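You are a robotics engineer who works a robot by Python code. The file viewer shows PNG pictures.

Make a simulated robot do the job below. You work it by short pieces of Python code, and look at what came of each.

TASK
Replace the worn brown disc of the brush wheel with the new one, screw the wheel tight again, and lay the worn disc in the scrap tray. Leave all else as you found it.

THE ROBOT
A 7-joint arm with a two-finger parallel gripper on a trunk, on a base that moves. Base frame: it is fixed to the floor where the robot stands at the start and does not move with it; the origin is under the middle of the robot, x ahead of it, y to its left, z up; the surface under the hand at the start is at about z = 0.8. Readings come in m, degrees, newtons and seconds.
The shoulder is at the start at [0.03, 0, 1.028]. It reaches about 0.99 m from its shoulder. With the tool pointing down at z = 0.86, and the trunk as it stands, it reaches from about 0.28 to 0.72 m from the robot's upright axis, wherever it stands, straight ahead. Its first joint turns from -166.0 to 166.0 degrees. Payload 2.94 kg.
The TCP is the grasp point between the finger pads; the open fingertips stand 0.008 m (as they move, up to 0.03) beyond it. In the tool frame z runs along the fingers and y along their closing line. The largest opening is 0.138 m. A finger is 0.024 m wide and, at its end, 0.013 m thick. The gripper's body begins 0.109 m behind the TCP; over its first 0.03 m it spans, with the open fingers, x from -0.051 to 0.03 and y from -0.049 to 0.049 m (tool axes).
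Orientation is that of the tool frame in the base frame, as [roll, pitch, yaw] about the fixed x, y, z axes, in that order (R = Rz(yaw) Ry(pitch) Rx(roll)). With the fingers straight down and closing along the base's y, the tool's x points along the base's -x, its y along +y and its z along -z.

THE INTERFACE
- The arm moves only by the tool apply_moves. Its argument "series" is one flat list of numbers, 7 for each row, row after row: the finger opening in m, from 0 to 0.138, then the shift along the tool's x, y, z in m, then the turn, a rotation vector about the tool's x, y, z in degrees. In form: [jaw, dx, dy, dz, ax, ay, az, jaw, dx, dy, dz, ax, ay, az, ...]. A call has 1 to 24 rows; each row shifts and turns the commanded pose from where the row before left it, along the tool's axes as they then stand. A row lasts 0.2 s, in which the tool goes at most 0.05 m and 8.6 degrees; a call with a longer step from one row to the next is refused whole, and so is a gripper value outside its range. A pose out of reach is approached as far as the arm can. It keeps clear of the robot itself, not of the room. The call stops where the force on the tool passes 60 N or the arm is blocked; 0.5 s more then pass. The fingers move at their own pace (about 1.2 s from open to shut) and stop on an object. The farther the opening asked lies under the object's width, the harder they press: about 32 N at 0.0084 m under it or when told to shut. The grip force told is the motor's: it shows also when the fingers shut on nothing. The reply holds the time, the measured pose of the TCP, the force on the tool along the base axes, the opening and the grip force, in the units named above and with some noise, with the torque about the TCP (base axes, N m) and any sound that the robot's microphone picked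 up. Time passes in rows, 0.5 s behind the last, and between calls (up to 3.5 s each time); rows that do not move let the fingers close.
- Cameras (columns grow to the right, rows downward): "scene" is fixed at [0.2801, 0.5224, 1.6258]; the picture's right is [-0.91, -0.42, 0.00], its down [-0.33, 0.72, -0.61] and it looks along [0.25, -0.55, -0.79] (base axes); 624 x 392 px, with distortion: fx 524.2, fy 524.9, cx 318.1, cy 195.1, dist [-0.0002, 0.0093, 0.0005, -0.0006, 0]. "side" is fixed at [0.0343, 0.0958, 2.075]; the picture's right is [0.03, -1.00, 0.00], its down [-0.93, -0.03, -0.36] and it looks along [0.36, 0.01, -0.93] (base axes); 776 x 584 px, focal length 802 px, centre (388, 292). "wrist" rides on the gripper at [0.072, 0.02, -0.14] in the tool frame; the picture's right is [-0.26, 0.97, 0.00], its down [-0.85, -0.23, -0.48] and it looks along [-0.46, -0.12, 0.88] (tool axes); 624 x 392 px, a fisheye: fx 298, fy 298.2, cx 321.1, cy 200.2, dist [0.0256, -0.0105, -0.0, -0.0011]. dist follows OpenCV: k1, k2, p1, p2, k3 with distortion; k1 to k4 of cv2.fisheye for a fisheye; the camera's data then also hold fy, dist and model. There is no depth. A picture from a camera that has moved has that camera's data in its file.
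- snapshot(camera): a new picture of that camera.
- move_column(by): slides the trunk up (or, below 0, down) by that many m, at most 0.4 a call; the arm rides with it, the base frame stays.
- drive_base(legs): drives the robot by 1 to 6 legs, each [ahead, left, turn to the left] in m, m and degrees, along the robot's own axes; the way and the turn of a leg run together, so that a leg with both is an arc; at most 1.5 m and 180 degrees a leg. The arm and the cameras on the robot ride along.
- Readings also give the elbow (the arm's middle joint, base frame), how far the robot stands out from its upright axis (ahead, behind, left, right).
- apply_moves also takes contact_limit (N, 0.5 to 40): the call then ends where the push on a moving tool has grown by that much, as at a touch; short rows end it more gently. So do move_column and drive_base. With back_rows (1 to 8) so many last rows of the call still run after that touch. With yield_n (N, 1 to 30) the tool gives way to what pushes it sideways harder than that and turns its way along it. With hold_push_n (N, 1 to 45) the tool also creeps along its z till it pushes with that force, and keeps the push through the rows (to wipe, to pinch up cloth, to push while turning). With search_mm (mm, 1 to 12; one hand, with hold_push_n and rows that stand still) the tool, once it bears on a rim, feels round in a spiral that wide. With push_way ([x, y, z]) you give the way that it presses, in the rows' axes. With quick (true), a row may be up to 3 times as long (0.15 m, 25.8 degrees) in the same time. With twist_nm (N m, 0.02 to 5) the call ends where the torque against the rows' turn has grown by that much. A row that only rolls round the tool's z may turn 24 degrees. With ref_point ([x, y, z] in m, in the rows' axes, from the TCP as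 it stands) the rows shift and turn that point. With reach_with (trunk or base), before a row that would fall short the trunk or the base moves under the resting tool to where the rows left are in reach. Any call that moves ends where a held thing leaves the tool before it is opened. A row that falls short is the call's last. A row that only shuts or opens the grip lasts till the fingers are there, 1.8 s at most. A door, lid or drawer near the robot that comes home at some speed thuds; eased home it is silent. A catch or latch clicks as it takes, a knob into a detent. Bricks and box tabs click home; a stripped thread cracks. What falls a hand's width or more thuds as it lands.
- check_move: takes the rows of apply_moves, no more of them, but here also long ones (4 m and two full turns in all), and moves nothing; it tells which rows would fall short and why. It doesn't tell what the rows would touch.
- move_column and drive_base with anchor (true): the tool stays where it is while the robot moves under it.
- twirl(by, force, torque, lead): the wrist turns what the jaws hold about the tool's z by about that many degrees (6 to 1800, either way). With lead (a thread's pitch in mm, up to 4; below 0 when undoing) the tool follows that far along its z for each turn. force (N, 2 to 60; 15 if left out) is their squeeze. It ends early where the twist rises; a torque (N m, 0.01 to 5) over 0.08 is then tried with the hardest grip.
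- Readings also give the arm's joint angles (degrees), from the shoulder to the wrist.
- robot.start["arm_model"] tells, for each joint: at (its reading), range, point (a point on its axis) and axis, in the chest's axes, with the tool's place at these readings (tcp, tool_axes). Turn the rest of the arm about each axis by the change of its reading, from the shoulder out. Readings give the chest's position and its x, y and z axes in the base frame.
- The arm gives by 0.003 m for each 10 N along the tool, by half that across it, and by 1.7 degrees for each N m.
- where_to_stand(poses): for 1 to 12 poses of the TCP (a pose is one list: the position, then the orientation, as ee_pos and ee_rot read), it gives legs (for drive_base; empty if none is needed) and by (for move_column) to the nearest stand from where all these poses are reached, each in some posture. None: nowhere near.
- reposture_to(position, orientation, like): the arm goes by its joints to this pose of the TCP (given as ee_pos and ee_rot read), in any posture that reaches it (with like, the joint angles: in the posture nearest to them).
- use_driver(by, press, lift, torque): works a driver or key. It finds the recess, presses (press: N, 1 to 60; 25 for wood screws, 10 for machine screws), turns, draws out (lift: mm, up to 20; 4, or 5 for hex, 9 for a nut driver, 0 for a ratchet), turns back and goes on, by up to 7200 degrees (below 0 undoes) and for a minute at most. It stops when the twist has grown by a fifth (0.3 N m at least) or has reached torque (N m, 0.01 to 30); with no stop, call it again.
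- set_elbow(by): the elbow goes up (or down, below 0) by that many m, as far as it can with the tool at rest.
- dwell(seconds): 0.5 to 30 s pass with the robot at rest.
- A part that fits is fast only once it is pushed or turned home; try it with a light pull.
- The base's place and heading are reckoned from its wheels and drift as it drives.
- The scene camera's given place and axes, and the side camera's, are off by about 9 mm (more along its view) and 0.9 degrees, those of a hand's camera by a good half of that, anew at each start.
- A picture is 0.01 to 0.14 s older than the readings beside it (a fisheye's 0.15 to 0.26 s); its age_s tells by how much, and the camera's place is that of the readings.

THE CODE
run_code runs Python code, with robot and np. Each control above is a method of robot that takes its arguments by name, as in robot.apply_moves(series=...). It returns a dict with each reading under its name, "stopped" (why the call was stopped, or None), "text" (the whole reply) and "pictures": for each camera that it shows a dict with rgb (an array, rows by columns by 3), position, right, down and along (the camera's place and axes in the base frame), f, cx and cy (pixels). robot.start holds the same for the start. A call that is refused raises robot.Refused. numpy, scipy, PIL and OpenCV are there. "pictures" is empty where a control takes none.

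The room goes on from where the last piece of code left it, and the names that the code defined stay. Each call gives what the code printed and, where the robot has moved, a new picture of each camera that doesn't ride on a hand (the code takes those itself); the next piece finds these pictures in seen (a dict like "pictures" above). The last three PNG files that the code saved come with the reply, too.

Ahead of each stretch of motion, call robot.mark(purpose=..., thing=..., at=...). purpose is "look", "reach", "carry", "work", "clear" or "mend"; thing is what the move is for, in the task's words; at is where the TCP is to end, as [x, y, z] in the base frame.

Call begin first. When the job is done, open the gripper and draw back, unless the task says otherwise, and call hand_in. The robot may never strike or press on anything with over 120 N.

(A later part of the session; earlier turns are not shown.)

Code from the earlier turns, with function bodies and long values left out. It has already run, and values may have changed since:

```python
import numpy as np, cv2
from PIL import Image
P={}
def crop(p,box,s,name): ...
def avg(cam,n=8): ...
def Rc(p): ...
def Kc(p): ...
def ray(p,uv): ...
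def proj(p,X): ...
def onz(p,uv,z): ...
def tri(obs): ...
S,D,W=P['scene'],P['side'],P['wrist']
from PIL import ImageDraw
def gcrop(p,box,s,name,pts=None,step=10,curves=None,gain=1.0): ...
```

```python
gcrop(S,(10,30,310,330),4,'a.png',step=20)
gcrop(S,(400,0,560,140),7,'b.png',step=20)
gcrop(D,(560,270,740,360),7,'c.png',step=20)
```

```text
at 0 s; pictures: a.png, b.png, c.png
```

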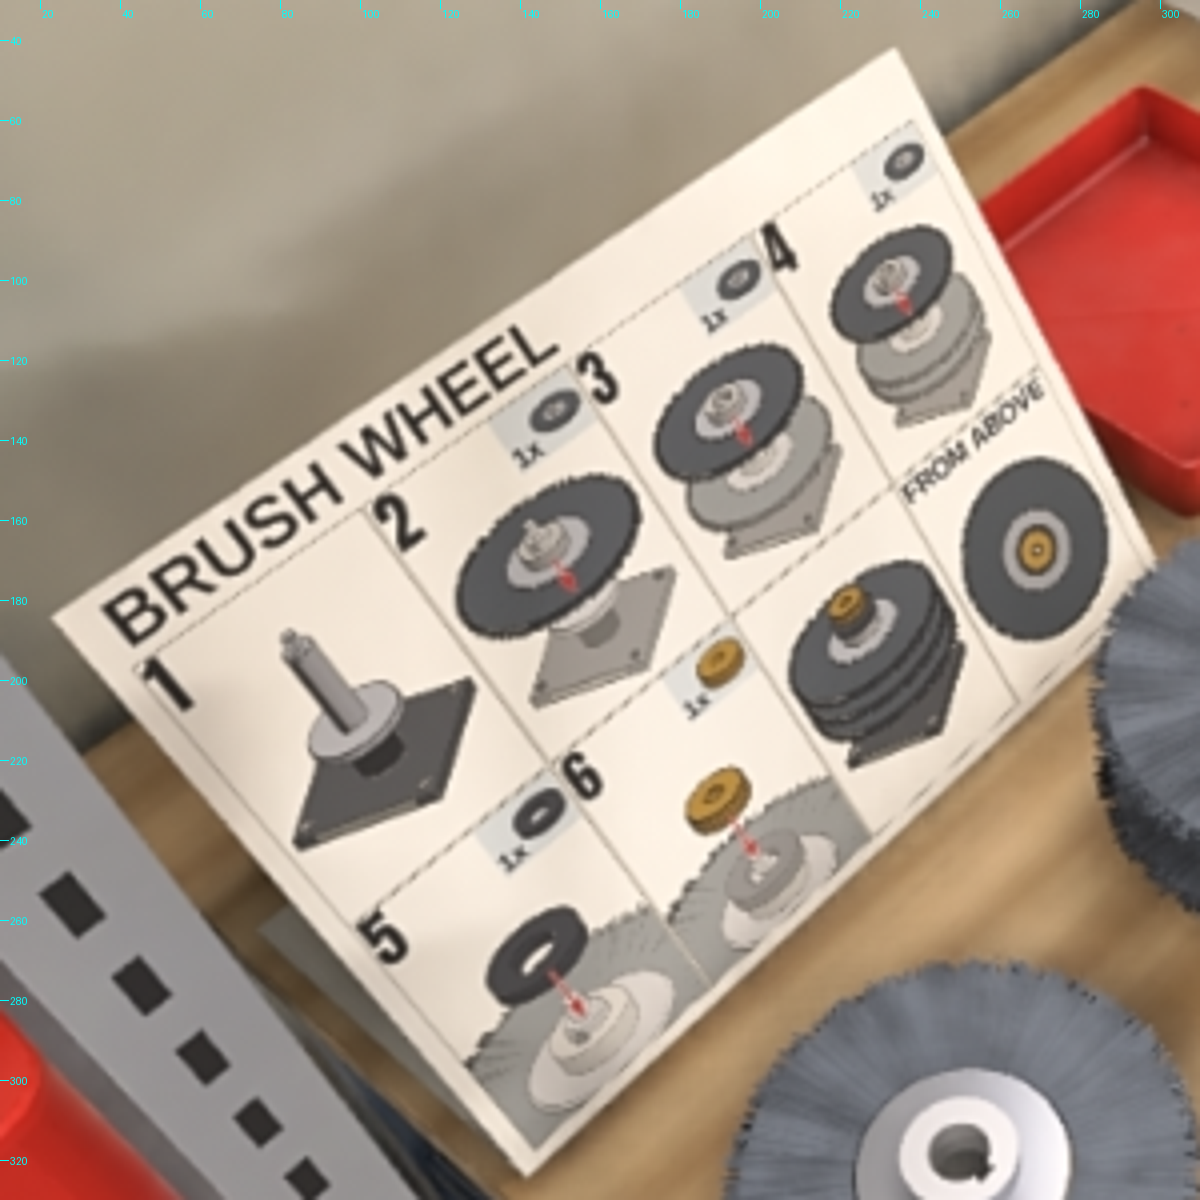

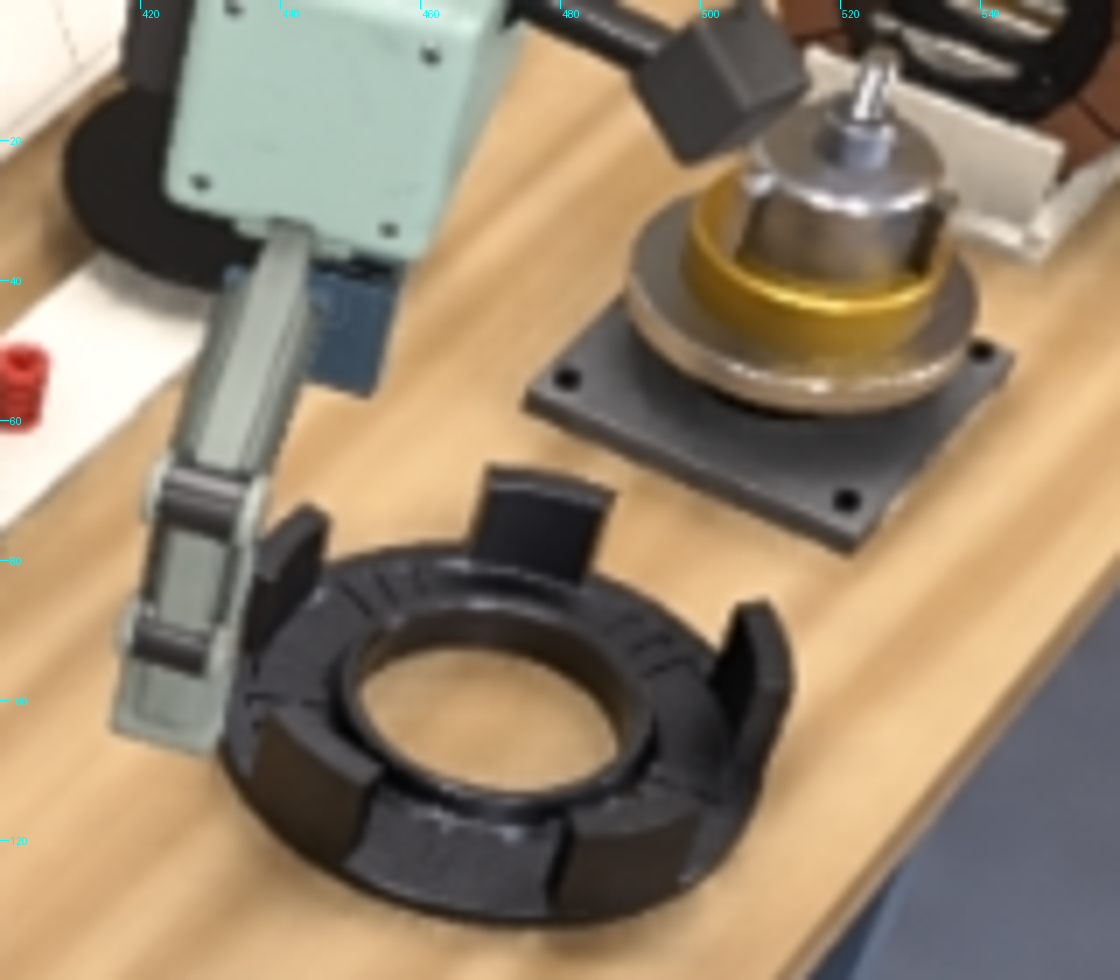

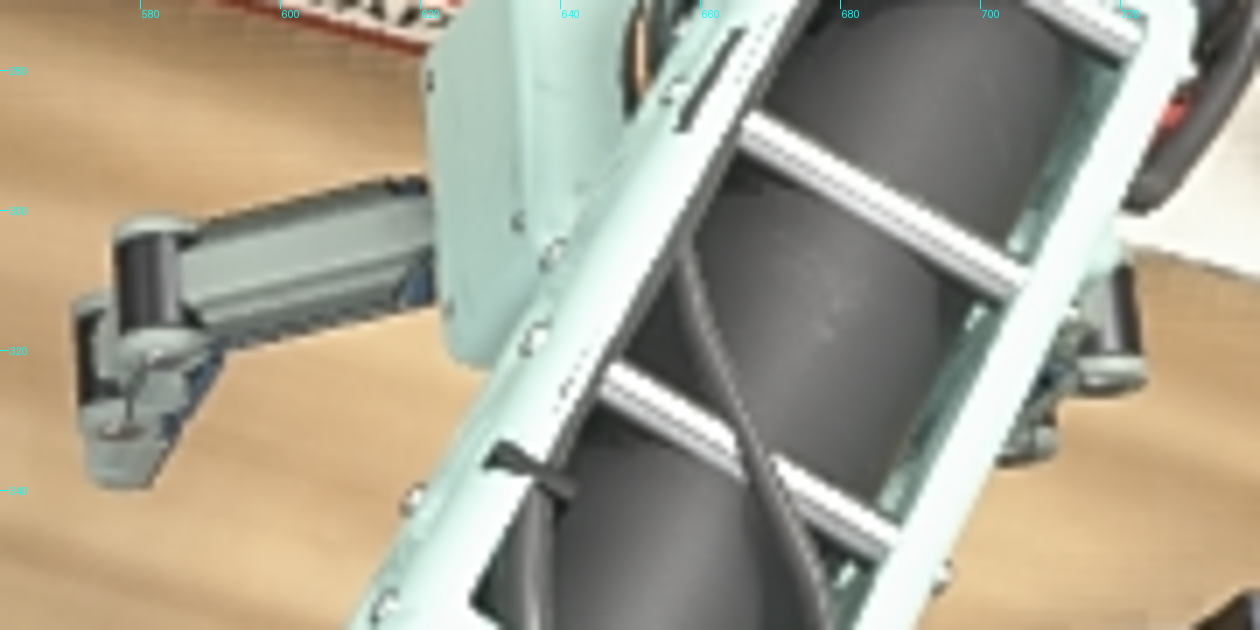

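```python
from scipy.spatial.transform import Rotation as Rot
from scipy.optimize import least_squares
def state(n=1):
    rs=[robot.snapshot(camera='wrist') for i in range(n)]
    return rs[-1]
r=robot.snapshot(camera='wrist'); print(r.keys())
def Rof(e): return Rot.from_euler('xyz',e,degrees=True).as_matrix()
p0=np.array(robot.start['ee_pos']);R0=Rof(robot.start['ee_rot'])
print('mount',R0.T@(W['position']-p0),R0.T@Rc(W))
for sx in (1,-1):
  for sy in (1,-1): print(sx,sy,proj(W,p0+R0@np.array([.012*sx,.069*sy,.008])),proj(S,p0+R0@np.array([.012*sx,.069*sy,.008])),proj(D,p0+R0@np.array([.012*sx,.069*sy,.008])))
for i in range(4):
    q=robot.snapshot(camera='wrist')['pictures']['wrist']; print(q['position'],q['along'])
```

```text
dict_keys(['stopped', 'text', 'taken', 'pictures'])
mount [ 0.07205502  0.0189     -0.14042597] [[-0.26169803 -0.85082564 -0.45556237]
 [ 0.9652     -0.2301     -0.1248    ]
 [ 0.00135675 -0.47231575  0.88139645]]
1 1 [439.53594977 143.8953038 ] [434.53150816 102.76526772] [572.61760294 344.63132705]
1 -1 [205.38267986 202.2466676 ] [457.07783163  54.62666228] [674.38783587 347.85993373]
-1 1 [443.28430974 182.67014515] [420.57757313  98.60129575] [571.73897879 327.92371763]
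-1 -1 [221.47294501 234.63627465] [444.10426831  51.10623266] [672.70118236 331.1013472 ]
[ 0.3138 -0.1944  1.1805] [ 0.4571 -0.1248 -0.8806]
[ 0.3138 -0.1944  1.1805] [ 0.4571 -0.1248 -0.8806]
[ 0.3138 -0.1944  1.1805] [ 0.4571 -0.1248 -0.8806]
[ 0.3138 -0.1944  1.1805] [ 0.4571 -0.1248 -0.8806]
at 0 s; pictures: none, as the robot has not moved
```

```python
views={'S':S,'D':D,'W0':W}
poses={'W0':(p0,R0)}
def c4(x,y,ox,oy,s=4): return (ox+x/s,oy+y/s)
obs={
'nut':{'S':(340.1,183.4),'D':(453.8,290),'W0':(574.7,185.8)},
'newhub':{'S':(180+488/7,255+441/7),'D':(310.4,279.2),'W0':(615,157)},
'cardTL':{'S':c4(51,617,10,30),'D':c4(77,44,270,20)},
'cardTR':{'S':c4(895,46,10,30),'D':c4(1154,306,270,20)},
'cardBL':{'S':c4(527,1177,10,30),'D':c4(35,702,270,20),'W0':c4(1434,601,250,70)},
'cardBR':{'D':c4(961,948,270,20),'W0':c4(757,625,250,70)},
'above':{'S':c4(1037,549,10,30),'D':c4(858,792,270,20),'W0':c4(926,772,250,70)},
'nuticon':{'S':c4(720,661,10,30),'D':c4(498,567,270,20),'W0':c4(1269,877,250,70)},
'washicon':{'S':c4(539,813,10,30),'D':c4(265,508,270,20),'W0':c4(1405,847,250,70)},
'trayBR':{'S':(295.4,52),'D':(695,164.7),'W0':c4(115,1090,250,70)},
'trayFL':{'S':(307.4,146.9),'D':(539.3,244.7),'W0':c4(677,730,250,70)},
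'trayFR':{'S':(369.4,90),'W0':c4(62,732,250,70)},
'trayBL':{'D':(568.2,134.3),'W0':c4(588,1088,250,70)},
'h1':{'S':c4(567,378,400,0,7),'W0':c4(338,530,0,40)},
'h2':{'S':c4(847,499,400,0,7),'W0':c4(279,282,0,40)},
'pap1':{'S':c4(548,307,230,0,3.5),'W0':c4(907,775,0,40)},
'pap2':{'S':c4(480,271,230,0,3.5),'W0':c4(931,894,0,40)},
'card2':{'S':c4(446,203,230,0,3.5),'W0':c4(856,988,0,40)},
}
toolobs=[('W0',(.012,.069,.008),(447.5,153.3)),('W0',(-.012,.069,.008),(450.3,192.5)),('W0',(.012,-.069,.008),(205,211)),('W0',(-.012,-.069,.008),(221,243))]
fixobs=[('S',p0+R0@np.array([.012,-.069,.008]),c4(372,396,400,0,7))]
ontable=['cardBL','cardBR','pap1','pap2','card2']
def corr(p,x):
    q=dict(p);R=Rc(p); U,_,Vt=np.linalg.svd(R);R=U@Vt
    q['position']=p['position']+R@x[:3]; R=R@Rot.from_rotvec(x[3:6]).as_matrix()
    q['right'],q['down'],q['along']=R.T; return q
extra=[]
def BA(verbose=True):
    global CAL,PT,ZT
    names=list(obs)
    X0=np.array([tri([(views[v],uv) for v,uv in obs[n].items()])[0] for n in names])
    def res(x,rep=False):
        cal={'S':x[:6],'D':x[6:12],'W':x[12:18]};zt=x[18];X=x[19:].reshape(-1,3)
        V={v:corr(p,cal[v[0]]) for v,p in views.items()}
        r=[x[:3]/.008,x[3:6]/.012,x[6:9]/.008,x[9:12]/.012,x[12:15]/.004,x[15:18]/.007,[(zt-.8)/.01]]
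        for n,Xi in zip(names,X):
            e={v:proj(V[v],Xi)-uv for v,uv in obs[n].items()}
            r+=[k/.5 for k in e.values()]
            if rep: print(n,Xi.round(4),{v:k.round(1).tolist() for v,k in e.items()})
            if n in ontable: r.append([(Xi[2]-zt-.001)/.001])
        for v,t,uv in toolobs:
            e=proj(V[v],poses[v][0]+poses[v][1]@np.array(t))-uv; r.append(e/1.5)
            if rep: print('tool',v,t,e.round(1))
        for v,Xf,uv in fixobs:
            e=proj(V[v],Xf)-uv; r.append(e/1.)
            if rep: print('fix',v,e.round(1))
        for f in extra: r.append(f(dict(zip(names,X)),V,zt))
        return np.concatenate(r)
    s=least_squares(res,np.r_[np.zeros(18),.8,X0.ravel()],loss='soft_l1',x_scale=.01)
    if verbose: res(s.x,True)
    CAL={'S':s.x[:6],'D':s.x[6:12],'W':s.x[12:18]};ZT=s.x[18];PT=dict(zip(names,s.x[19:].reshape(-1,3)))
    print({k:(np.round(v[:3]*1e3,1),np.degrees(v[3:]).round(2)) for k,v in CAL.items()},ZT,s.cost)
np.set_printoptions(suppress=True,precision=4,linewidth=160)
BA()
def topview(p,z,x0,x1,y0,y1,res,name=None,grid=.05,gain=1):
    xs=x1-(np.arange(int(round((x1-x0)/res)))+.5)*res;ys=y1-(np.arange(int(round((y1-y0)/res)))+.5)*res
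    Y,X=np.meshgrid(ys,xs);u=proj(p,np.c_[X.ravel(),Y.ravel(),np.full(X.size,z)]).reshape(*X.shape,2)-.5
    a=cv2.remap(p['rgb'],u[...,0].astype('f4'),u[...,1].astype('f4'),cv2.INTER_CUBIC)
    if name:
        im=Image.fromarray((255*(a/255.)**(1/gain)).astype(np.uint8));d=ImageDraw.Draw(im)
        if grid:
          for x in np.arange(np.ceil(x0/grid)*grid,x1,grid): d.line([(0,(x1-x)/res),(im.width,(x1-x)/res)],fill=(0,255,255));d.text((2,(x1-x)/res),'%.3f'%x,fill='white')
          for y in np.arange(np.ceil(y0/grid)*grid,y1,grid): d.line([((y1-y)/res,0),((y1-y)/res,im.height)],fill=(0,255,255));d.text(((y1-y)/res+2,2),'%.3f'%y,fill='white')
        im.save(name)
    return a
topview(corr(D,CAL['D']),ZT,.15,.85,-.55,.4,.0008,'a.png')
topview(corr(W,CAL['W']),ZT,.15,.85,-.55,.4,.0008,'b.png')
```

```text
nut [0.468  0.0228 0.9624] {'S': [-0.1, -0.4], 'D': [-0.2, -0.0], 'W0': [-0.1, -0.2]}
newhub [0.5282 0.2507 0.8392] {'S': [-0.0, 0.1], 'D': [0.1, 0.0], 'W0': [0.0, 0.0]}
cardTL [0.8485 0.283  1.0623] {'S': [-0.1, -0.0], 'D': [0.0, 0.1]}
cardTR [ 0.7403 -0.1246  1.0621] {'S': [-0.2, -0.1], 'D': [0.0, 0.2]}
cardBL [0.7015 0.3225 0.8021] {'S': [0.1, 0.1], 'D': [-0.0, -0.1], 'W0': [-0.2, -0.0]}
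cardBR [ 0.5942 -0.0853  0.8016] {'D': [0.2, 0.1], 'W0': [0.2, 0.1]}
above [ 0.6395 -0.0355  0.8582] {'S': [0.1, 0.1], 'D': [0.0, -0.1], 'W0': [0.0, 0.0]}
nuticon [0.7117 0.1173 0.9113] {'S': [0.1, 0.2], 'D': [-0.0, -0.0], 'W0': [-0.0, 0.2]}
washicon [0.7375 0.215  0.9108] {'S': [0.1, -0.0], 'D': [-0.1, -0.1], 'W0': [-0.1, -0.0]}
trayBR [ 0.7623 -0.4047  0.839 ] {'S': [-0.1, -0.6], 'D': [0.0, 0.1], 'W0': [0.2, -0.3]}
trayFL [ 0.6014 -0.1291  0.8412] {'S': [-0.1, -0.0], 'D': [0.5, -0.3], 'W0': [0.2, -0.5]}
trayFR [ 0.5466 -0.3456  0.8404] {'S': [0.0, 0.1], 'W0': [-0.0, 0.1]}
trayBL [ 0.8143 -0.1855  0.8443] {'D': [-0.4, 0.1], 'W0': [-0.4, 0.3]}
h1 [ 0.3495 -0.6297  0.8022] {'S': [0.2, 0.1], 'W0': [0.0, 0.1]}
h2 [ 0.2449 -0.5902  0.8115] {'S': [-0.2, 0.1], 'W0': [-0.1, -0.1]}
pap1 [ 0.5243 -0.4115  0.8017] {'S': [0.3, 0.4], 'W0': [-0.0, 0.3]}
pap2 [ 0.582  -0.4275  0.8021] {'S': [-0.5, 0.1], 'W0': [-0.2, -0.2]}
card2 [ 0.6295 -0.4897  0.8014] {'S': [0.5, -0.2], 'W0': [0.2, 0.2]}
tool W0 (0.012, 0.069, 0.008) [-0.2 -0.3]
tool W0 (-0.012, 0.069, 0.008) [0.  0.3]
tool W0 (0.012, -0.069, 0.008) [-0.1 -0.6]
tool W0 (-0.012, -0.069, 0.008) [0.5 0.2]
fix S [-0.1  0.2]
{'S': (array([  0.4,   0.2, -19.4]), array([0.03, 0.01, 0.38])), 'D': (array([-1.2,  0.4,  8.2]), array([-0.33, -0.4 ,  0.22])), 'W': (array([ 0.8, -5.4,  5.6]), array([-0.01, -0.83, -0.53]))} 0.8007779215692321 12.048572960341135
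at 0 s; pictures: a.png, b.png
```

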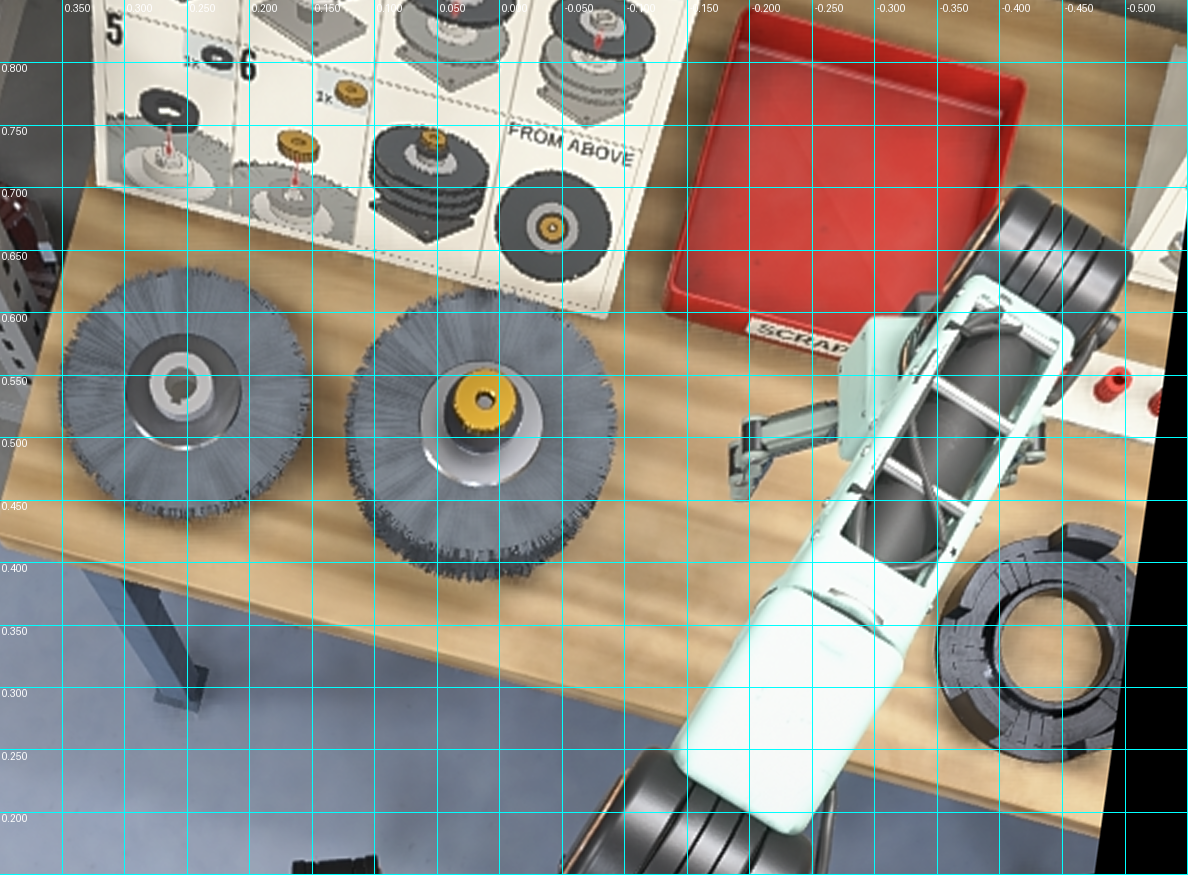

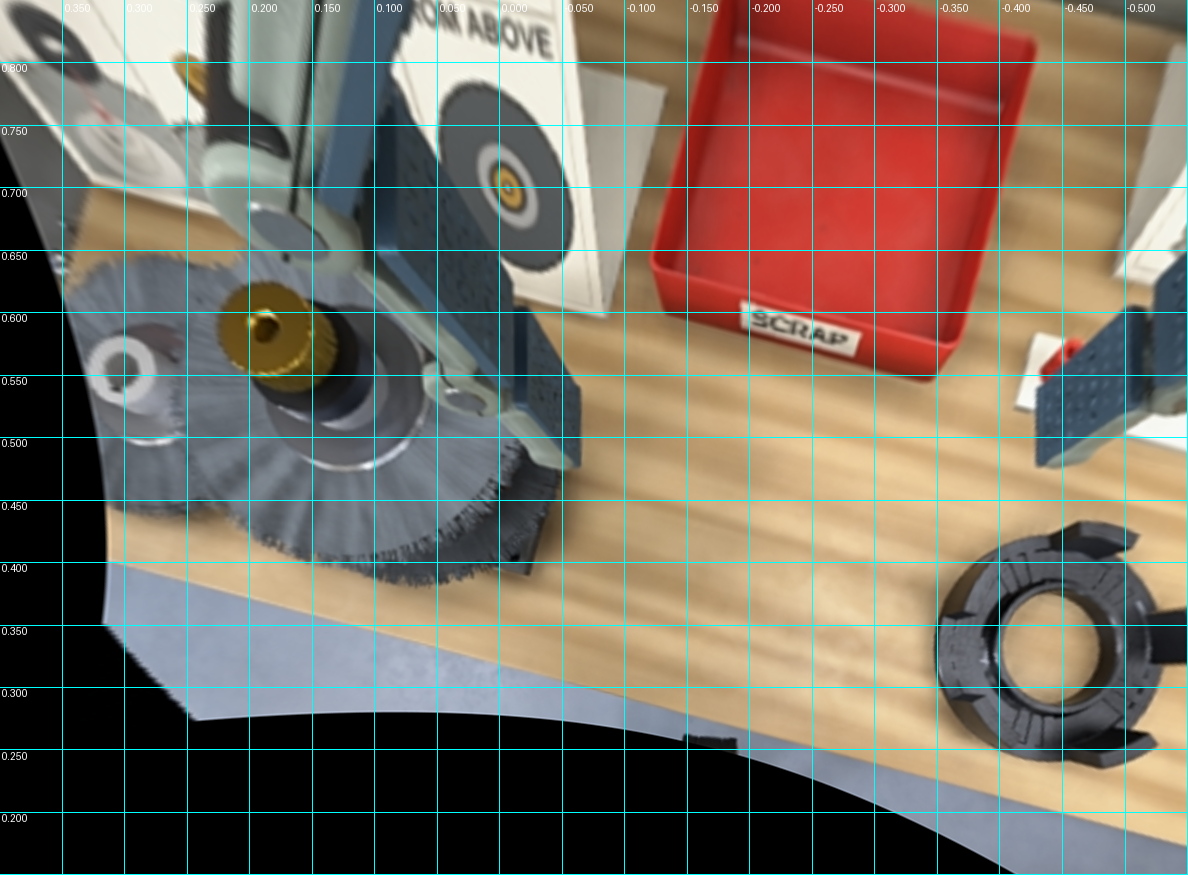

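```python
def Rdown(yaw): return Rot.from_euler('z',yaw,degrees=True).as_matrix()@np.diag([-1.,1,-1])
def yawof(R): return np.degrees(np.arctan2(-R[0,1],R[1,1]))
last=robot.start; JAW=0.138; LOG=[]
def show(r):
    global last
    last=r; LOG.append({k:v for k,v in r.items() if k!='pictures'})
    R=Rof(r['ee_rot'])
    print('t',r['clock'],'pos',r['ee_pos'],'yaw %.1f'%yawof(R),'z',R[:,2].round(4),'F',r['ft_force'],'T',r['ft_torque'],'open',r['opening'],r['gripper_force'],'j',r['joint angles'],'stop',r['stopped'])
    known=('clock','ee_pos','ee_rot','ft_force','ft_torque','opening','gripper_force','joint angles','elbow','trunk travel','robot x','stands out','chest ')
    for l in r['text'].split('\n'):
        if not l.startswith(known): print('   >',l)
    return r
def cur(): return np.array(last['ee_pos'],float),Rof(last['ee_rot'])
def path(pts,rad):
    pts=[np.array(p,float) for p in pts]; out=[pts[0]]
    for i in range(1,len(pts)-1):
        a,b,c=pts[i-1:i+2]; la,lc=np.linalg.norm(a-b),np.linalg.norm(c-b)
        ri=rad[i-1] if np.ndim(rad) else rad
        ra=min(ri,la*(1 if i==1 else .5)); rc=min(ri,lc*(1 if i==len(pts)-2 else .5))
        s,e=b+(a-b)/la*ra,b+(c-b)/lc*rc
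        out+=[(1-t)**2*s+2*t*(1-t)*b+t*t*e for t in np.linspace(0,1,15)]
    out.append(pts[-1]); return np.array(out)
def plan(pts,yaw=None,jaw=None,step=.04,rad=.04,rotspan=(0,1),jawspan=(0,1),n=None,R1=None,start=None):
    p,R=cur() if start is None else start
    if R1 is None: R1=R if yaw is None else Rdown(yaw)
    C=path([p]+list(pts),rad); L=np.r_[0,np.cumsum(np.linalg.norm(np.diff(C,axis=0),axis=1))]
    rv=Rot.from_matrix(R.T@R1).as_rotvec(); j1=JAW if jaw is None else jaw
    for N in range(n or 2,200):
        k=np.arange(N)+.5; w=np.minimum(1,np.minimum(k,N-k)/2.5); s=np.cumsum(w)/w.sum()
        f=np.clip((s-rotspan[0])/(rotspan[1]-rotspan[0]),0,1)
        if np.diff(np.r_[0,s]).max()*L[-1]<=step and np.diff(np.r_[0,f]).max()*np.degrees(np.linalg.norm(rv))<=8.3: break
    g=np.clip((s-jawspan[0])/(jawspan[1]-jawspan[0]),0,1)
    rows=[];pp,Rp=p,R
    for si,fi,gi in zip(s,f,g):
        q=np.array([np.interp(si*L[-1],L,C[:,a]) for a in range(3)]);Rq=R@Rot.from_rotvec(rv*fi).as_matrix()
        rows.append([j1 if gi>0 else JAW,*(Rp.T@(q-pp)),*Rot.from_matrix(Rp.T@Rq).as_rotvec(degrees=True)]);pp,Rp=q,Rq
    return np.array(rows)
def run(rows,**kw):
    global JAW
    rows=np.array(rows,float)
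    for i in range(0,len(rows),24):
        r=show(robot.apply_moves(series=[float(v) for v in rows[i:i+24].ravel()],**kw))
        JAW=float(rows[i:i+24][-1,0])
        if r['stopped']: break
    return r
def go(pts,yaw=None,jaw=None,kw={},**k): return run(plan(pts,yaw,jaw,**k),**kw)
def still(n,jaw=None): return np.array([[JAW if jaw is None else jaw,0,0,0,0,0,0]]*n,float)
def wshot(name,n=6):
    p=avg('wrist',n); views[name]=p; poses[name]=cur(); return p
tgt=[.468,.023,1.022]
rows=plan([tgt],0,.064); print(len(rows),robot.check_move(series=rows.ravel().tolist())['text'])
robot.mark(purpose='reach',thing='knurled nut of the brush wheel',at=[.468,.023,.979])
run(rows)
W1=wshot('W1'); print(W1['position'],cur()[1].T@(W1['position']-cur()[0]))
gcrop(W1,(0,0,624,392),2.4,'a.png',step=20)
gcrop(W1,(220,80,440,280),6,'b.png',step=20,pts=proj(corr(W1,CAL['W']),PT['nut']))
```

```text
9 every row is in reach
t 2.2 pos [0.4674, 0.0241, 1.0197] yaw 0.0 z [ 0.     -0.0017 -1.    ] F [0.2, 0.3, -0.3] T [-0.01, 0.01, 0.0] open 0.0634 0.0 j [-1.4, 10.1, 1.9, 99.3, -0.4, 70.7, 3.5] stop None
   > joints allow a turn about the tool's z of: [170.0, -180.0]
[0.3957 0.0442 1.1591] [ 0.0717  0.0199 -0.1394]
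at 2 s; pictures: scene, side, a.png, b.png
```

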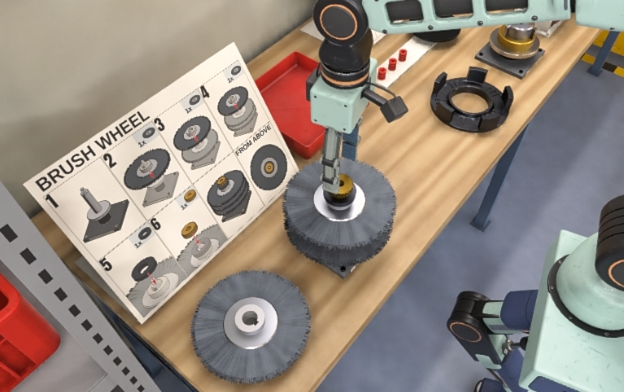

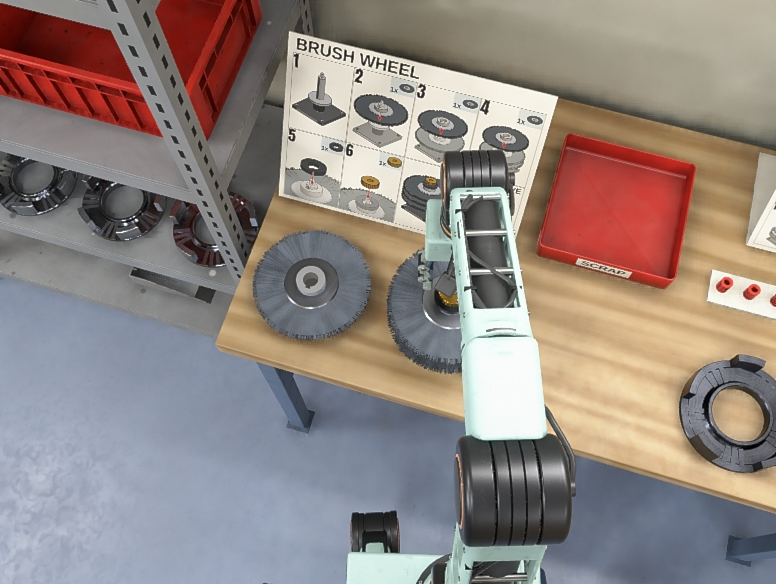

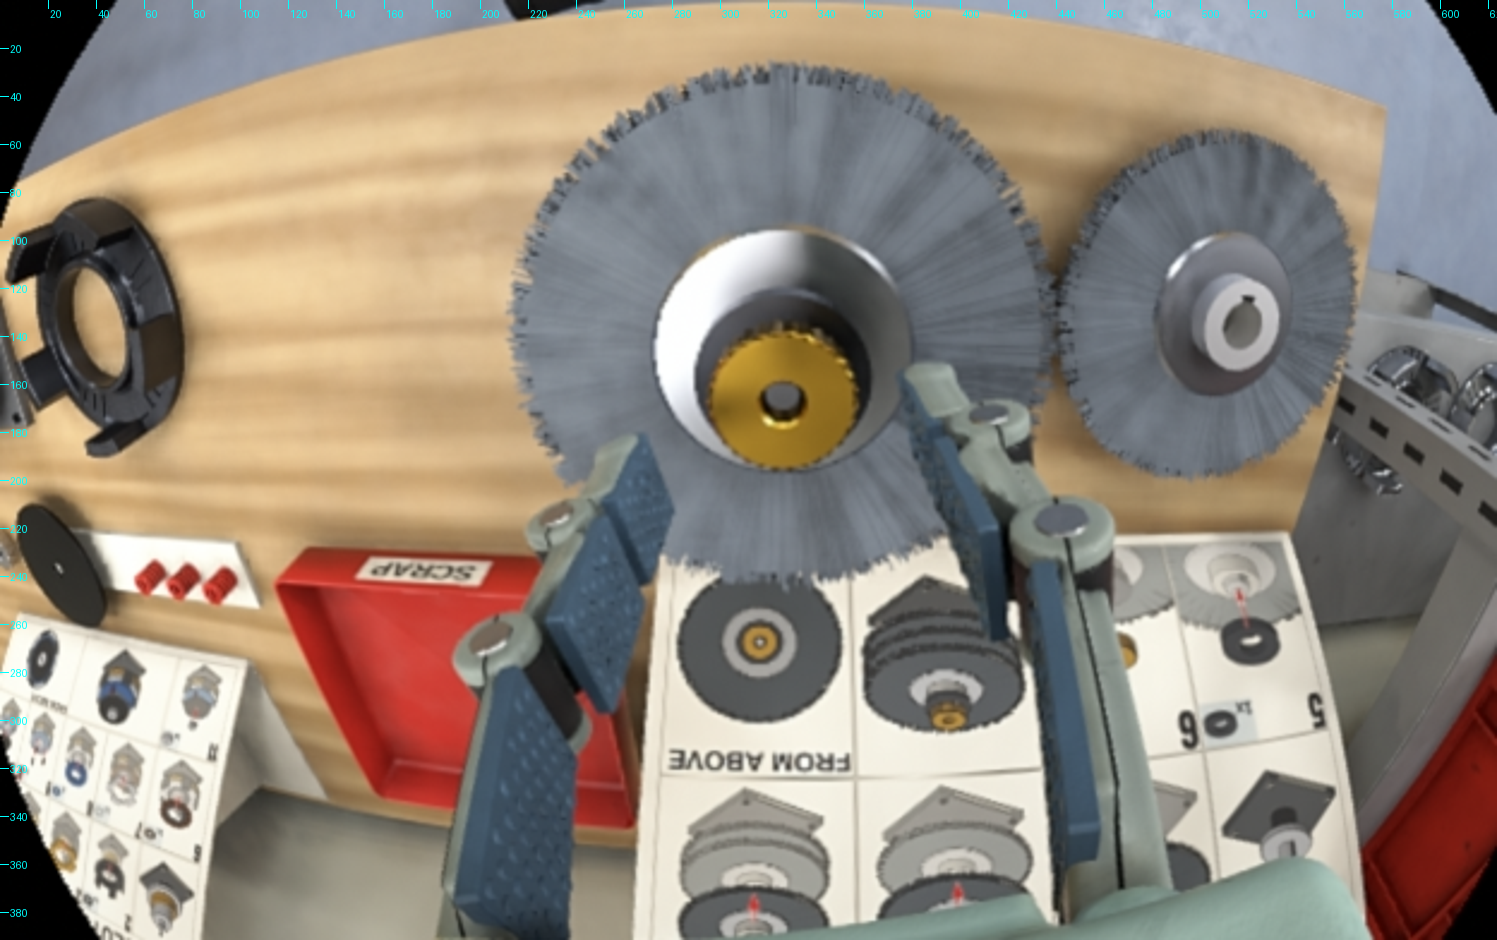

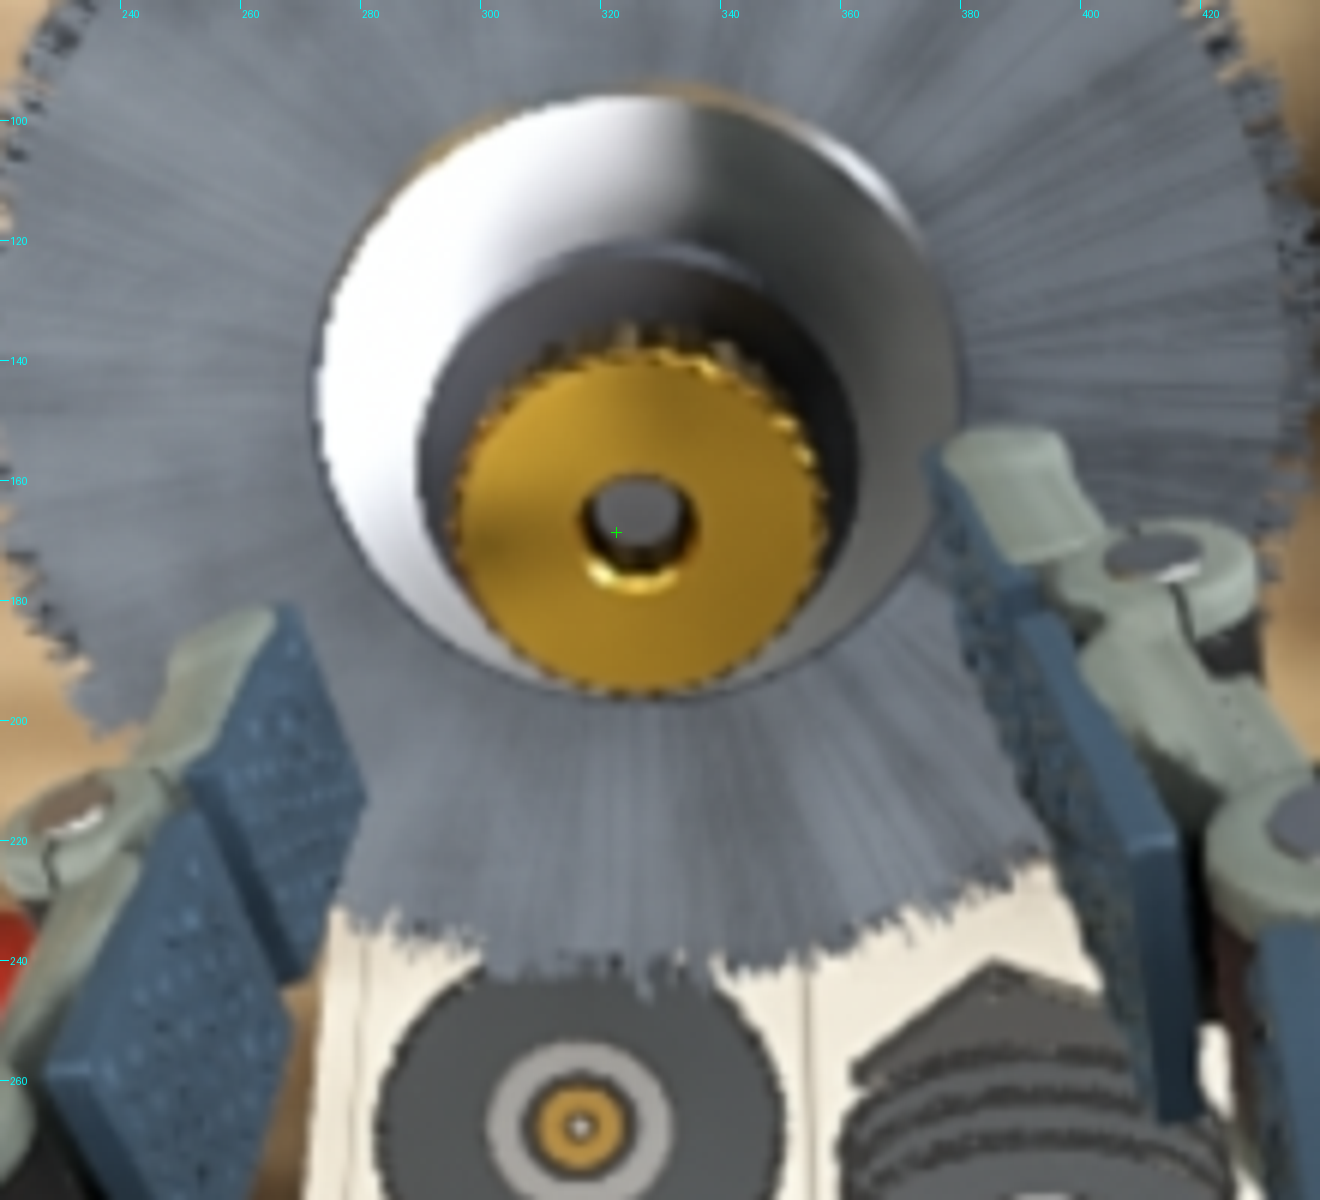

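```python
def tiles(p,cal,names,fn,h=10,s=12):
    q=corr(p,cal);ims=[];org={}
    for n in names:
        u=proj(q,PT[n]);x,y=int(round(u[0])),int(round(u[1]))
        if not(0<x<p['rgb'].shape[1] and 0<y<p['rgb'].shape[0]): continue
        im=Image.fromarray(p['rgb']).crop((x-h,y-h,x+h,y+h)).resize((2*h*s,2*h*s),Image.BICUBIC);d=ImageDraw.Draw(im)
        d.text((2,2),n,fill='cyan');a,b=(u[0]-x+h)*s,(u[1]-y+h)*s;d.ellipse([a-2,b-2,a+2,b+2],fill='lime')
        i=len(ims);org[n]=(x-h-(i%5)*2*h,y-h-(i//5)*2*h);ims.append(im)
    M=Image.new('RGB',(5*2*h*s,((len(ims)+4)//5)*2*h*s))
    for i,im in enumerate(ims): M.paste(im,((i%5)*2*h*s,(i//5)*2*h*s))
    M.save(fn);return org
org=tiles(W1,CAL['W'],list(PT),'a.png')
org0=tiles(W,CAL['W'],list(PT),'b.png')
S1=avg('scene');D1=avg('side')
gcrop(S1,(300,120,390,230),10,'c.png')
```

```text
at 2 s; pictures: a.png, b.png, c.png
```

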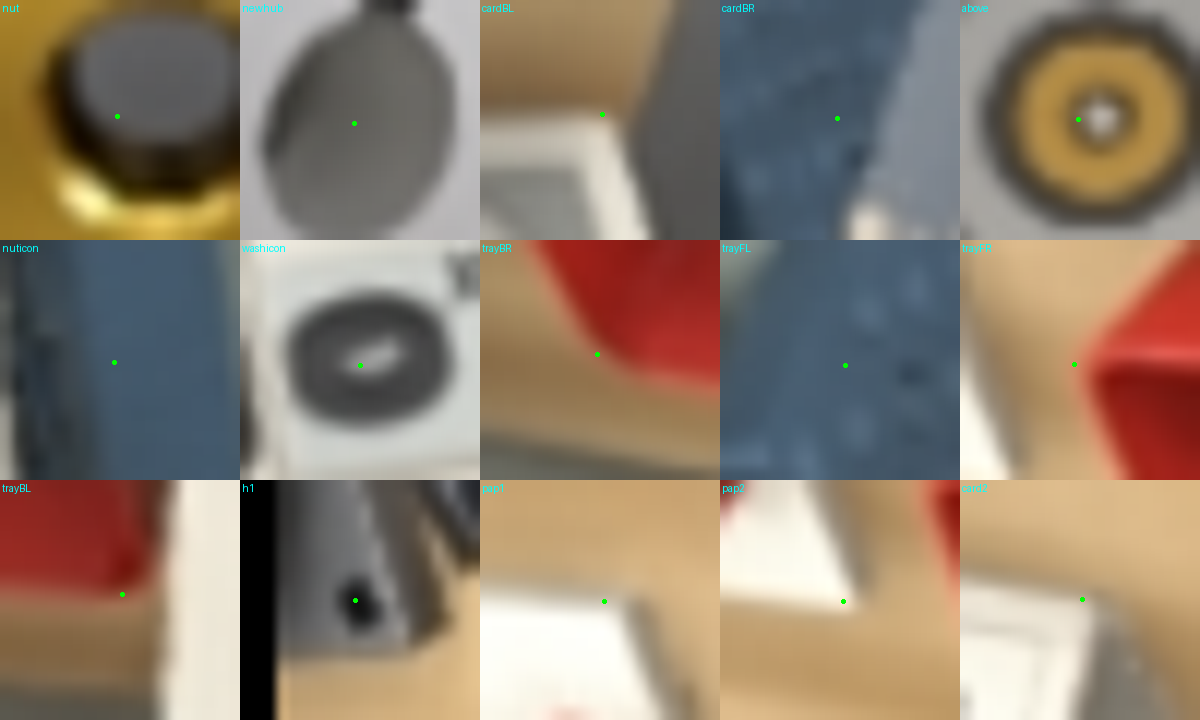

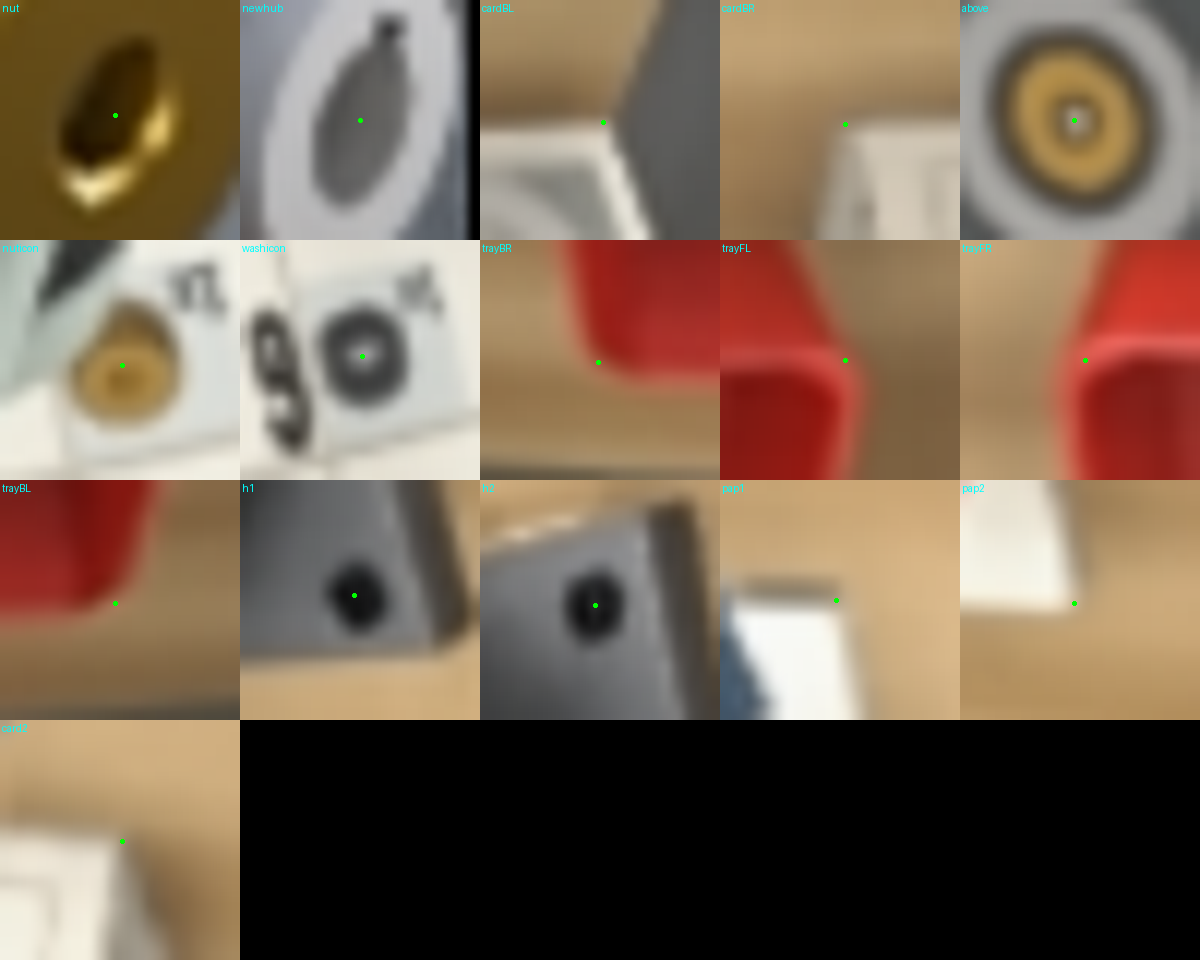

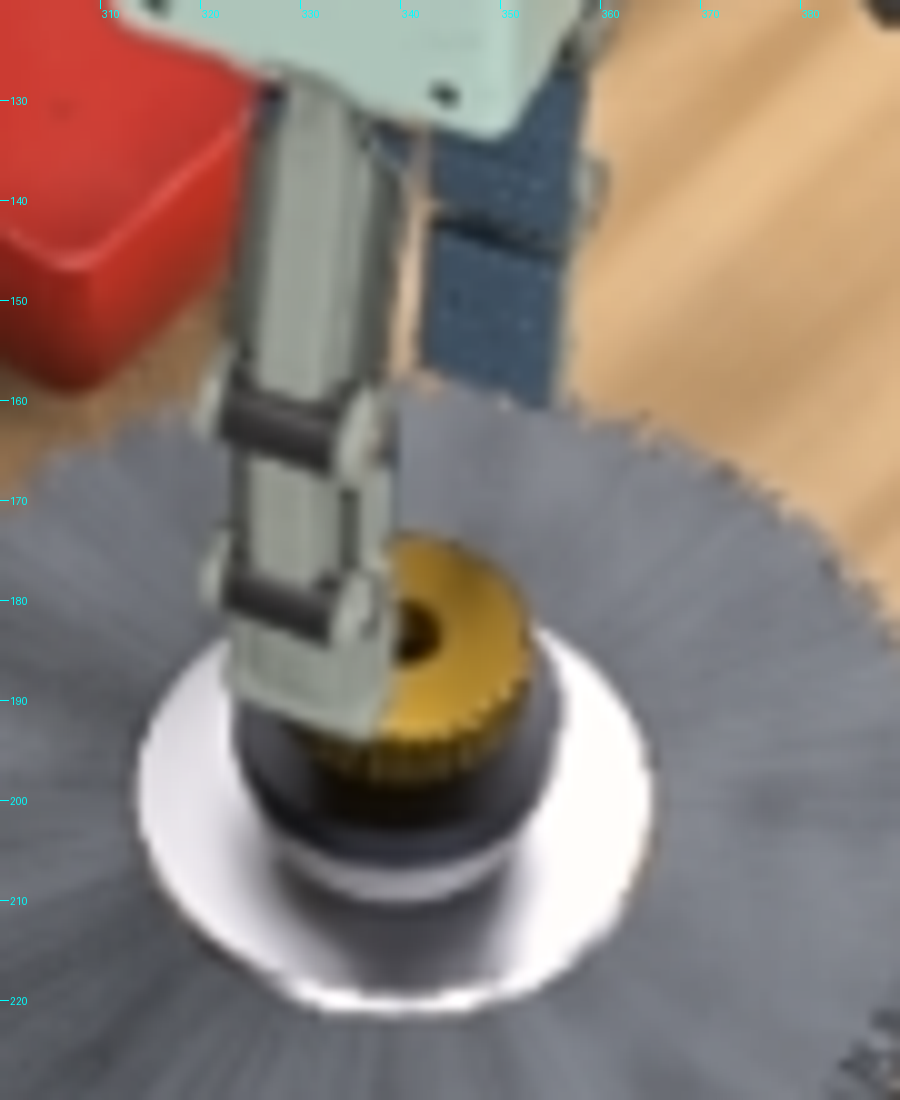

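```python
def addobs(v,org,d,s=12):
    for n,(x,y) in d.items(): obs[n][v]=(org[n][0]+x/s,org[n][1]+y/s)
addobs('W1',org,{'newhub':(361,135),'cardBL':(611,113),'above':(1101,118),'washicon':(371,359),'h1':(359,604),'pap1':(621,598),'pap2':(859,611),'card2':(1098,602),'trayFR':(1088,364)})
obs['nut']['W1']=(220+638/6,80+530/6)
addobs('W0',org0,{'newhub':(361,126),'cardBL':(606,121),'above':(1076,120),'washicon':(363,355),'h1':(358,598),'nuticon':(125,363)})
print(cur()[1].T@Rc(W1))
th=np.arctan2(.2617,.9652);ph=np.arcsin(.475)
rt=np.array([-np.sin(th),np.cos(th),0]);al=np.array([-np.cos(th)*np.sin(ph),-np.sin(th)*np.sin(ph),np.cos(ph)])
RM=np.array([rt,np.cross(al,rt),al]).T;PM=np.array([.072,.0195,-.14])
def tcpof(p):
    U,_,Vt=np.linalg.svd(Rc(p));R=U@Vt@RM.T; return p['position']-R@PM,R
for v in ['W0','W1']: print(tcpof(views[v])); poses[v]=tcpof(views[v])
tipobs=[('W0','W0',(.012,.069),'e0',(447.5,153.3)),('W0','W0',(-.012,.069),'e0',(450.3,192.5)),('W0','W0',(.012,-.069),'e0',(205,211)),('W0','W0',(-.012,-.069),'e0',(221,243)),('S','W0',(.012,-.069),'e0',c4(372,396,400,0,7)),
('W1','W1',(.012,-.0318),'e1',(268.3,180.7)),('W1','W1',(-.012,-.0318),'e1',(281,213.3)),('W1','W1',(.012,.0318),'e1',(374.2,155.8)),('S','W1',(.012,-.0318),'e1',(354.8,160.8)),('S','W1',(-.012,-.0318),'e1',(342,156.7))]
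def BA(verbose=True):
    global CAL,PT,ZT,VV,EXT
    names=list(obs);wv=[v for v in views if v[0]=='W' and any(v in o for o in obs.values())];es=sorted({t[3] for t in tipobs})
    X0=np.array([tri([(corr(views[v],CAL[v[0]]),uv) for v,uv in obs[n].items()])[0] for n in names])
    a=19+6*len(wv);b=a+len(es)
    def res(x,rep=False):
        global VV
        cal={'S':x[:6],'D':x[6:12],'W':x[12:18]};zt=x[18];dv=dict(zip(wv,x[19:a].reshape(-1,6)));E=dict(zip(es,x[a:b]));X=x[b:].reshape(-1,3)
        N={v:corr(views[v],dv[v]) for v in wv}
        V={v:corr(N.get(v,views[v]),cal[v[0]]) for v in ['S','D']+wv};VV=V
        r=[x[:3]/[.007,.007,.014],x[3:6]/.012,x[6:9]/[.007,.007,.014],x[9:12]/.012,x[12:15]/[.004,.004,.008],x[15:18]/.007,[(zt-.8)/.01,(E['e0']-.008)/.0005]]
        r+=[np.r_[d[:3]/.0005,d[3:]/.001] for d in dv.values()]
        for n,Xi in zip(names,X):
            e={v:proj(V[v],Xi)-uv for v,uv in obs[n].items()}
            r+=[k/(.8 if 'tray' in n else .35) for k in e.values()]
            if rep: print(n,Xi.round(4),{v:k.round(1).tolist() for v,k in e.items()})
            if n in ontable: r.append([(Xi[2]-zt-.001)/.001])
        for v,w,t,en,uv in tipobs:
            pp,RR=tcpof(N[w]);e=proj(V[v],pp+RR@np.r_[t,E[en]])-uv; r.append(e/.8)
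            if rep: print('tool',v,t,e.round(1))
        if rep: print(dv,E)
        return np.concatenate(r)
    s=least_squares(res,np.r_[CAL['S'],CAL['D'],CAL['W'],ZT,np.zeros(6*len(wv)),np.full(len(es),.015),X0.ravel()],loss='soft_l1',x_scale=.01)
    res(s.x,verbose)
    CAL={'S':s.x[:6],'D':s.x[6:12],'W':s.x[12:18]};ZT=s.x[18];PT=dict(zip(names,s.x[b:].reshape(-1,3)));EXT=s.x[a:b]
    sd=np.sqrt(np.diag(np.linalg.inv(s.jac.T@s.jac)))
    print({k:(np.round(v[:3]*1e3,1),np.degrees(v[3:]).round(2)) for k,v in CAL.items()},ZT,s.cost,'sd',sd[12:19],sd[a:b+3])
BA()
```

```text
[[-0.2625 -0.8498 -0.4571]
 [ 0.9649 -0.2306 -0.1255]
 [ 0.0012 -0.4739  0.8805]]
(array([ 0.3856, -0.214 ,  1.0404]), array([[-1.    ,  0.    , -0.0015],
       [ 0.    ,  1.    , -0.0005],
       [ 0.0015, -0.0005, -1.    ]]))
(array([0.4675, 0.0243, 1.019 ]), array([[-1.    ,  0.0009, -0.0015],
       [ 0.0009,  1.    , -0.0026],
       [ 0.0015, -0.0026, -1.    ]]))
nut [0.4686 0.024  0.9605] {'S': [-0.1, -0.0], 'D': [-0.2, 0.0], 'W0': [0.0, -0.3], 'W1': [-0.1, 0.1]}
newhub [0.5295 0.2527 0.8363] {'S': [-0.3, -0.1], 'D': [0.2, -0.2], 'W0': [-0.2, -0.1], 'W1': [0.2, -0.3]}
cardTL [0.8513 0.286  1.0605] {'S': [-0.0, -0.0], 'D': [0.0, 0.0]}
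cardTR [ 0.7426 -0.1238  1.0612] {'S': [-0.1, -0.1], 'D': [0.0, 0.1]}
cardBL [0.7032 0.3252 0.7989] {'S': [0.0, 0.1], 'D': [-0.1, 0.1], 'W0': [-0.2, 0.1], 'W1': [-0.1, -0.0]}
cardBR [ 0.5963 -0.0851  0.7979] {'D': [0.1, 0.1], 'W0': [0.2, 0.1]}
above [ 0.6413 -0.0347  0.8558] {'S': [0.0, 0.1], 'D': [0.0, -0.1], 'W0': [0.0, -0.0], 'W1': [-0.1, 0.0]}
nuticon [0.7136 0.119  0.9093] {'S': [0.1, 0.2], 'D': [-0.0, -0.0], 'W0': [-0.0, 0.2]}
washicon [0.7397 0.2173 0.9081] {'S': [0.1, 0.1], 'D': [-0.1, -0.0], 'W0': [-0.1, 0.0], 'W1': [0.0, 0.1]}
trayBR [ 0.7652 -0.4065  0.8369] {'S': [-0.2, -0.7], 'D': [0.1, 0.1], 'W0': [0.3, -0.4]}
trayFL [ 0.603  -0.1293  0.8387] {'S': [-0.1, -0.0], 'D': [0.6, -0.3], 'W0': [0.3, -0.5]}
trayFR [ 0.5479 -0.3475  0.8383] {'S': [0.1, 0.1], 'W0': [-0.0, 0.0], 'W1': [0.1, 0.1]}
trayBL [ 0.8175 -0.1859  0.8419] {'D': [-0.3, 0.1], 'W0': [-0.3, 0.2]}
h1 [ 0.3498 -0.6296  0.8036] {'S': [0.1, -0.0], 'W0': [0.0, 0.0], 'W1': [0.0, 0.0]}
h2 [ 0.2445 -0.5929  0.8108] {'S': [-0.1, 0.1], 'W0': [-0.1, -0.0]}
pap1 [ 0.5258 -0.4145  0.7982] {'S': [0.2, 0.6], 'W0': [-0.0, 0.1], 'W1': [-0.0, 0.2]}
pap2 [ 0.5848 -0.4308  0.799 ] {'S': [-0.8, -0.1], 'W0': [-0.1, 0.0], 'W1': [0.0, -0.4]}
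card2 [ 0.6328 -0.4939  0.7977] {'S': [0.2, -0.2], 'W0': [0.2, 0.1], 'W1': [-0.1, -0.1]}
tool W0 (0.012, 0.069) [-0.3 -0.1]
tool W0 (-0.012, 0.069) [-0.   0.5]
tool W0 (0.012, -0.069) [-0.3 -0.6]
tool W0 (-0.012, -0.069) [0.4 0.2]
tool S (0.012, -0.069) [0.4 0.1]
tool W1 (0.012, -0.0318) [ 0.8 -0.1]
tool W1 (-0.012, -0.0318) [0.7 0.6]
tool W1 (0.012, 0.0318) [-0.5 -0.5]
tool S (0.012, -0.0318) [ 0.7 -0.2]
tool S (-0.012, -0.0318) [ 0.1 -0.6]
{'W0': array([ 0.0001,  0.    ,  0.0001, -0.0003, -0.0001, -0.0002]), 'W1': array([-0.0002, -0.    , -0.0001,  0.0003, -0.    ,  0.0001])} {'e0': np.float64(0.007952731068747115), 'e1': np.float64(0.027925974912052714)}
{'S': (array([ -1.8,   2.3, -23.8]), array([0.07, 0.07, 0.27])), 'D': (array([-5.4,  1.5,  3.9]), array([-0.28, -0.28,  0.16])), 'W': (array([ 0.3, -5.6,  5.2]), array([ 0.  , -0.9 , -0.59]))} 0.7973423391846525 17.251241693559102 sd [0.0004 0.0008 0.0007 0.0041 0.0021 0.0023 0.002 ] [0.0005 0.001  0.0008 0.0006 0.0012]
at 2 s; pictures: none, as the robot has not moved
```

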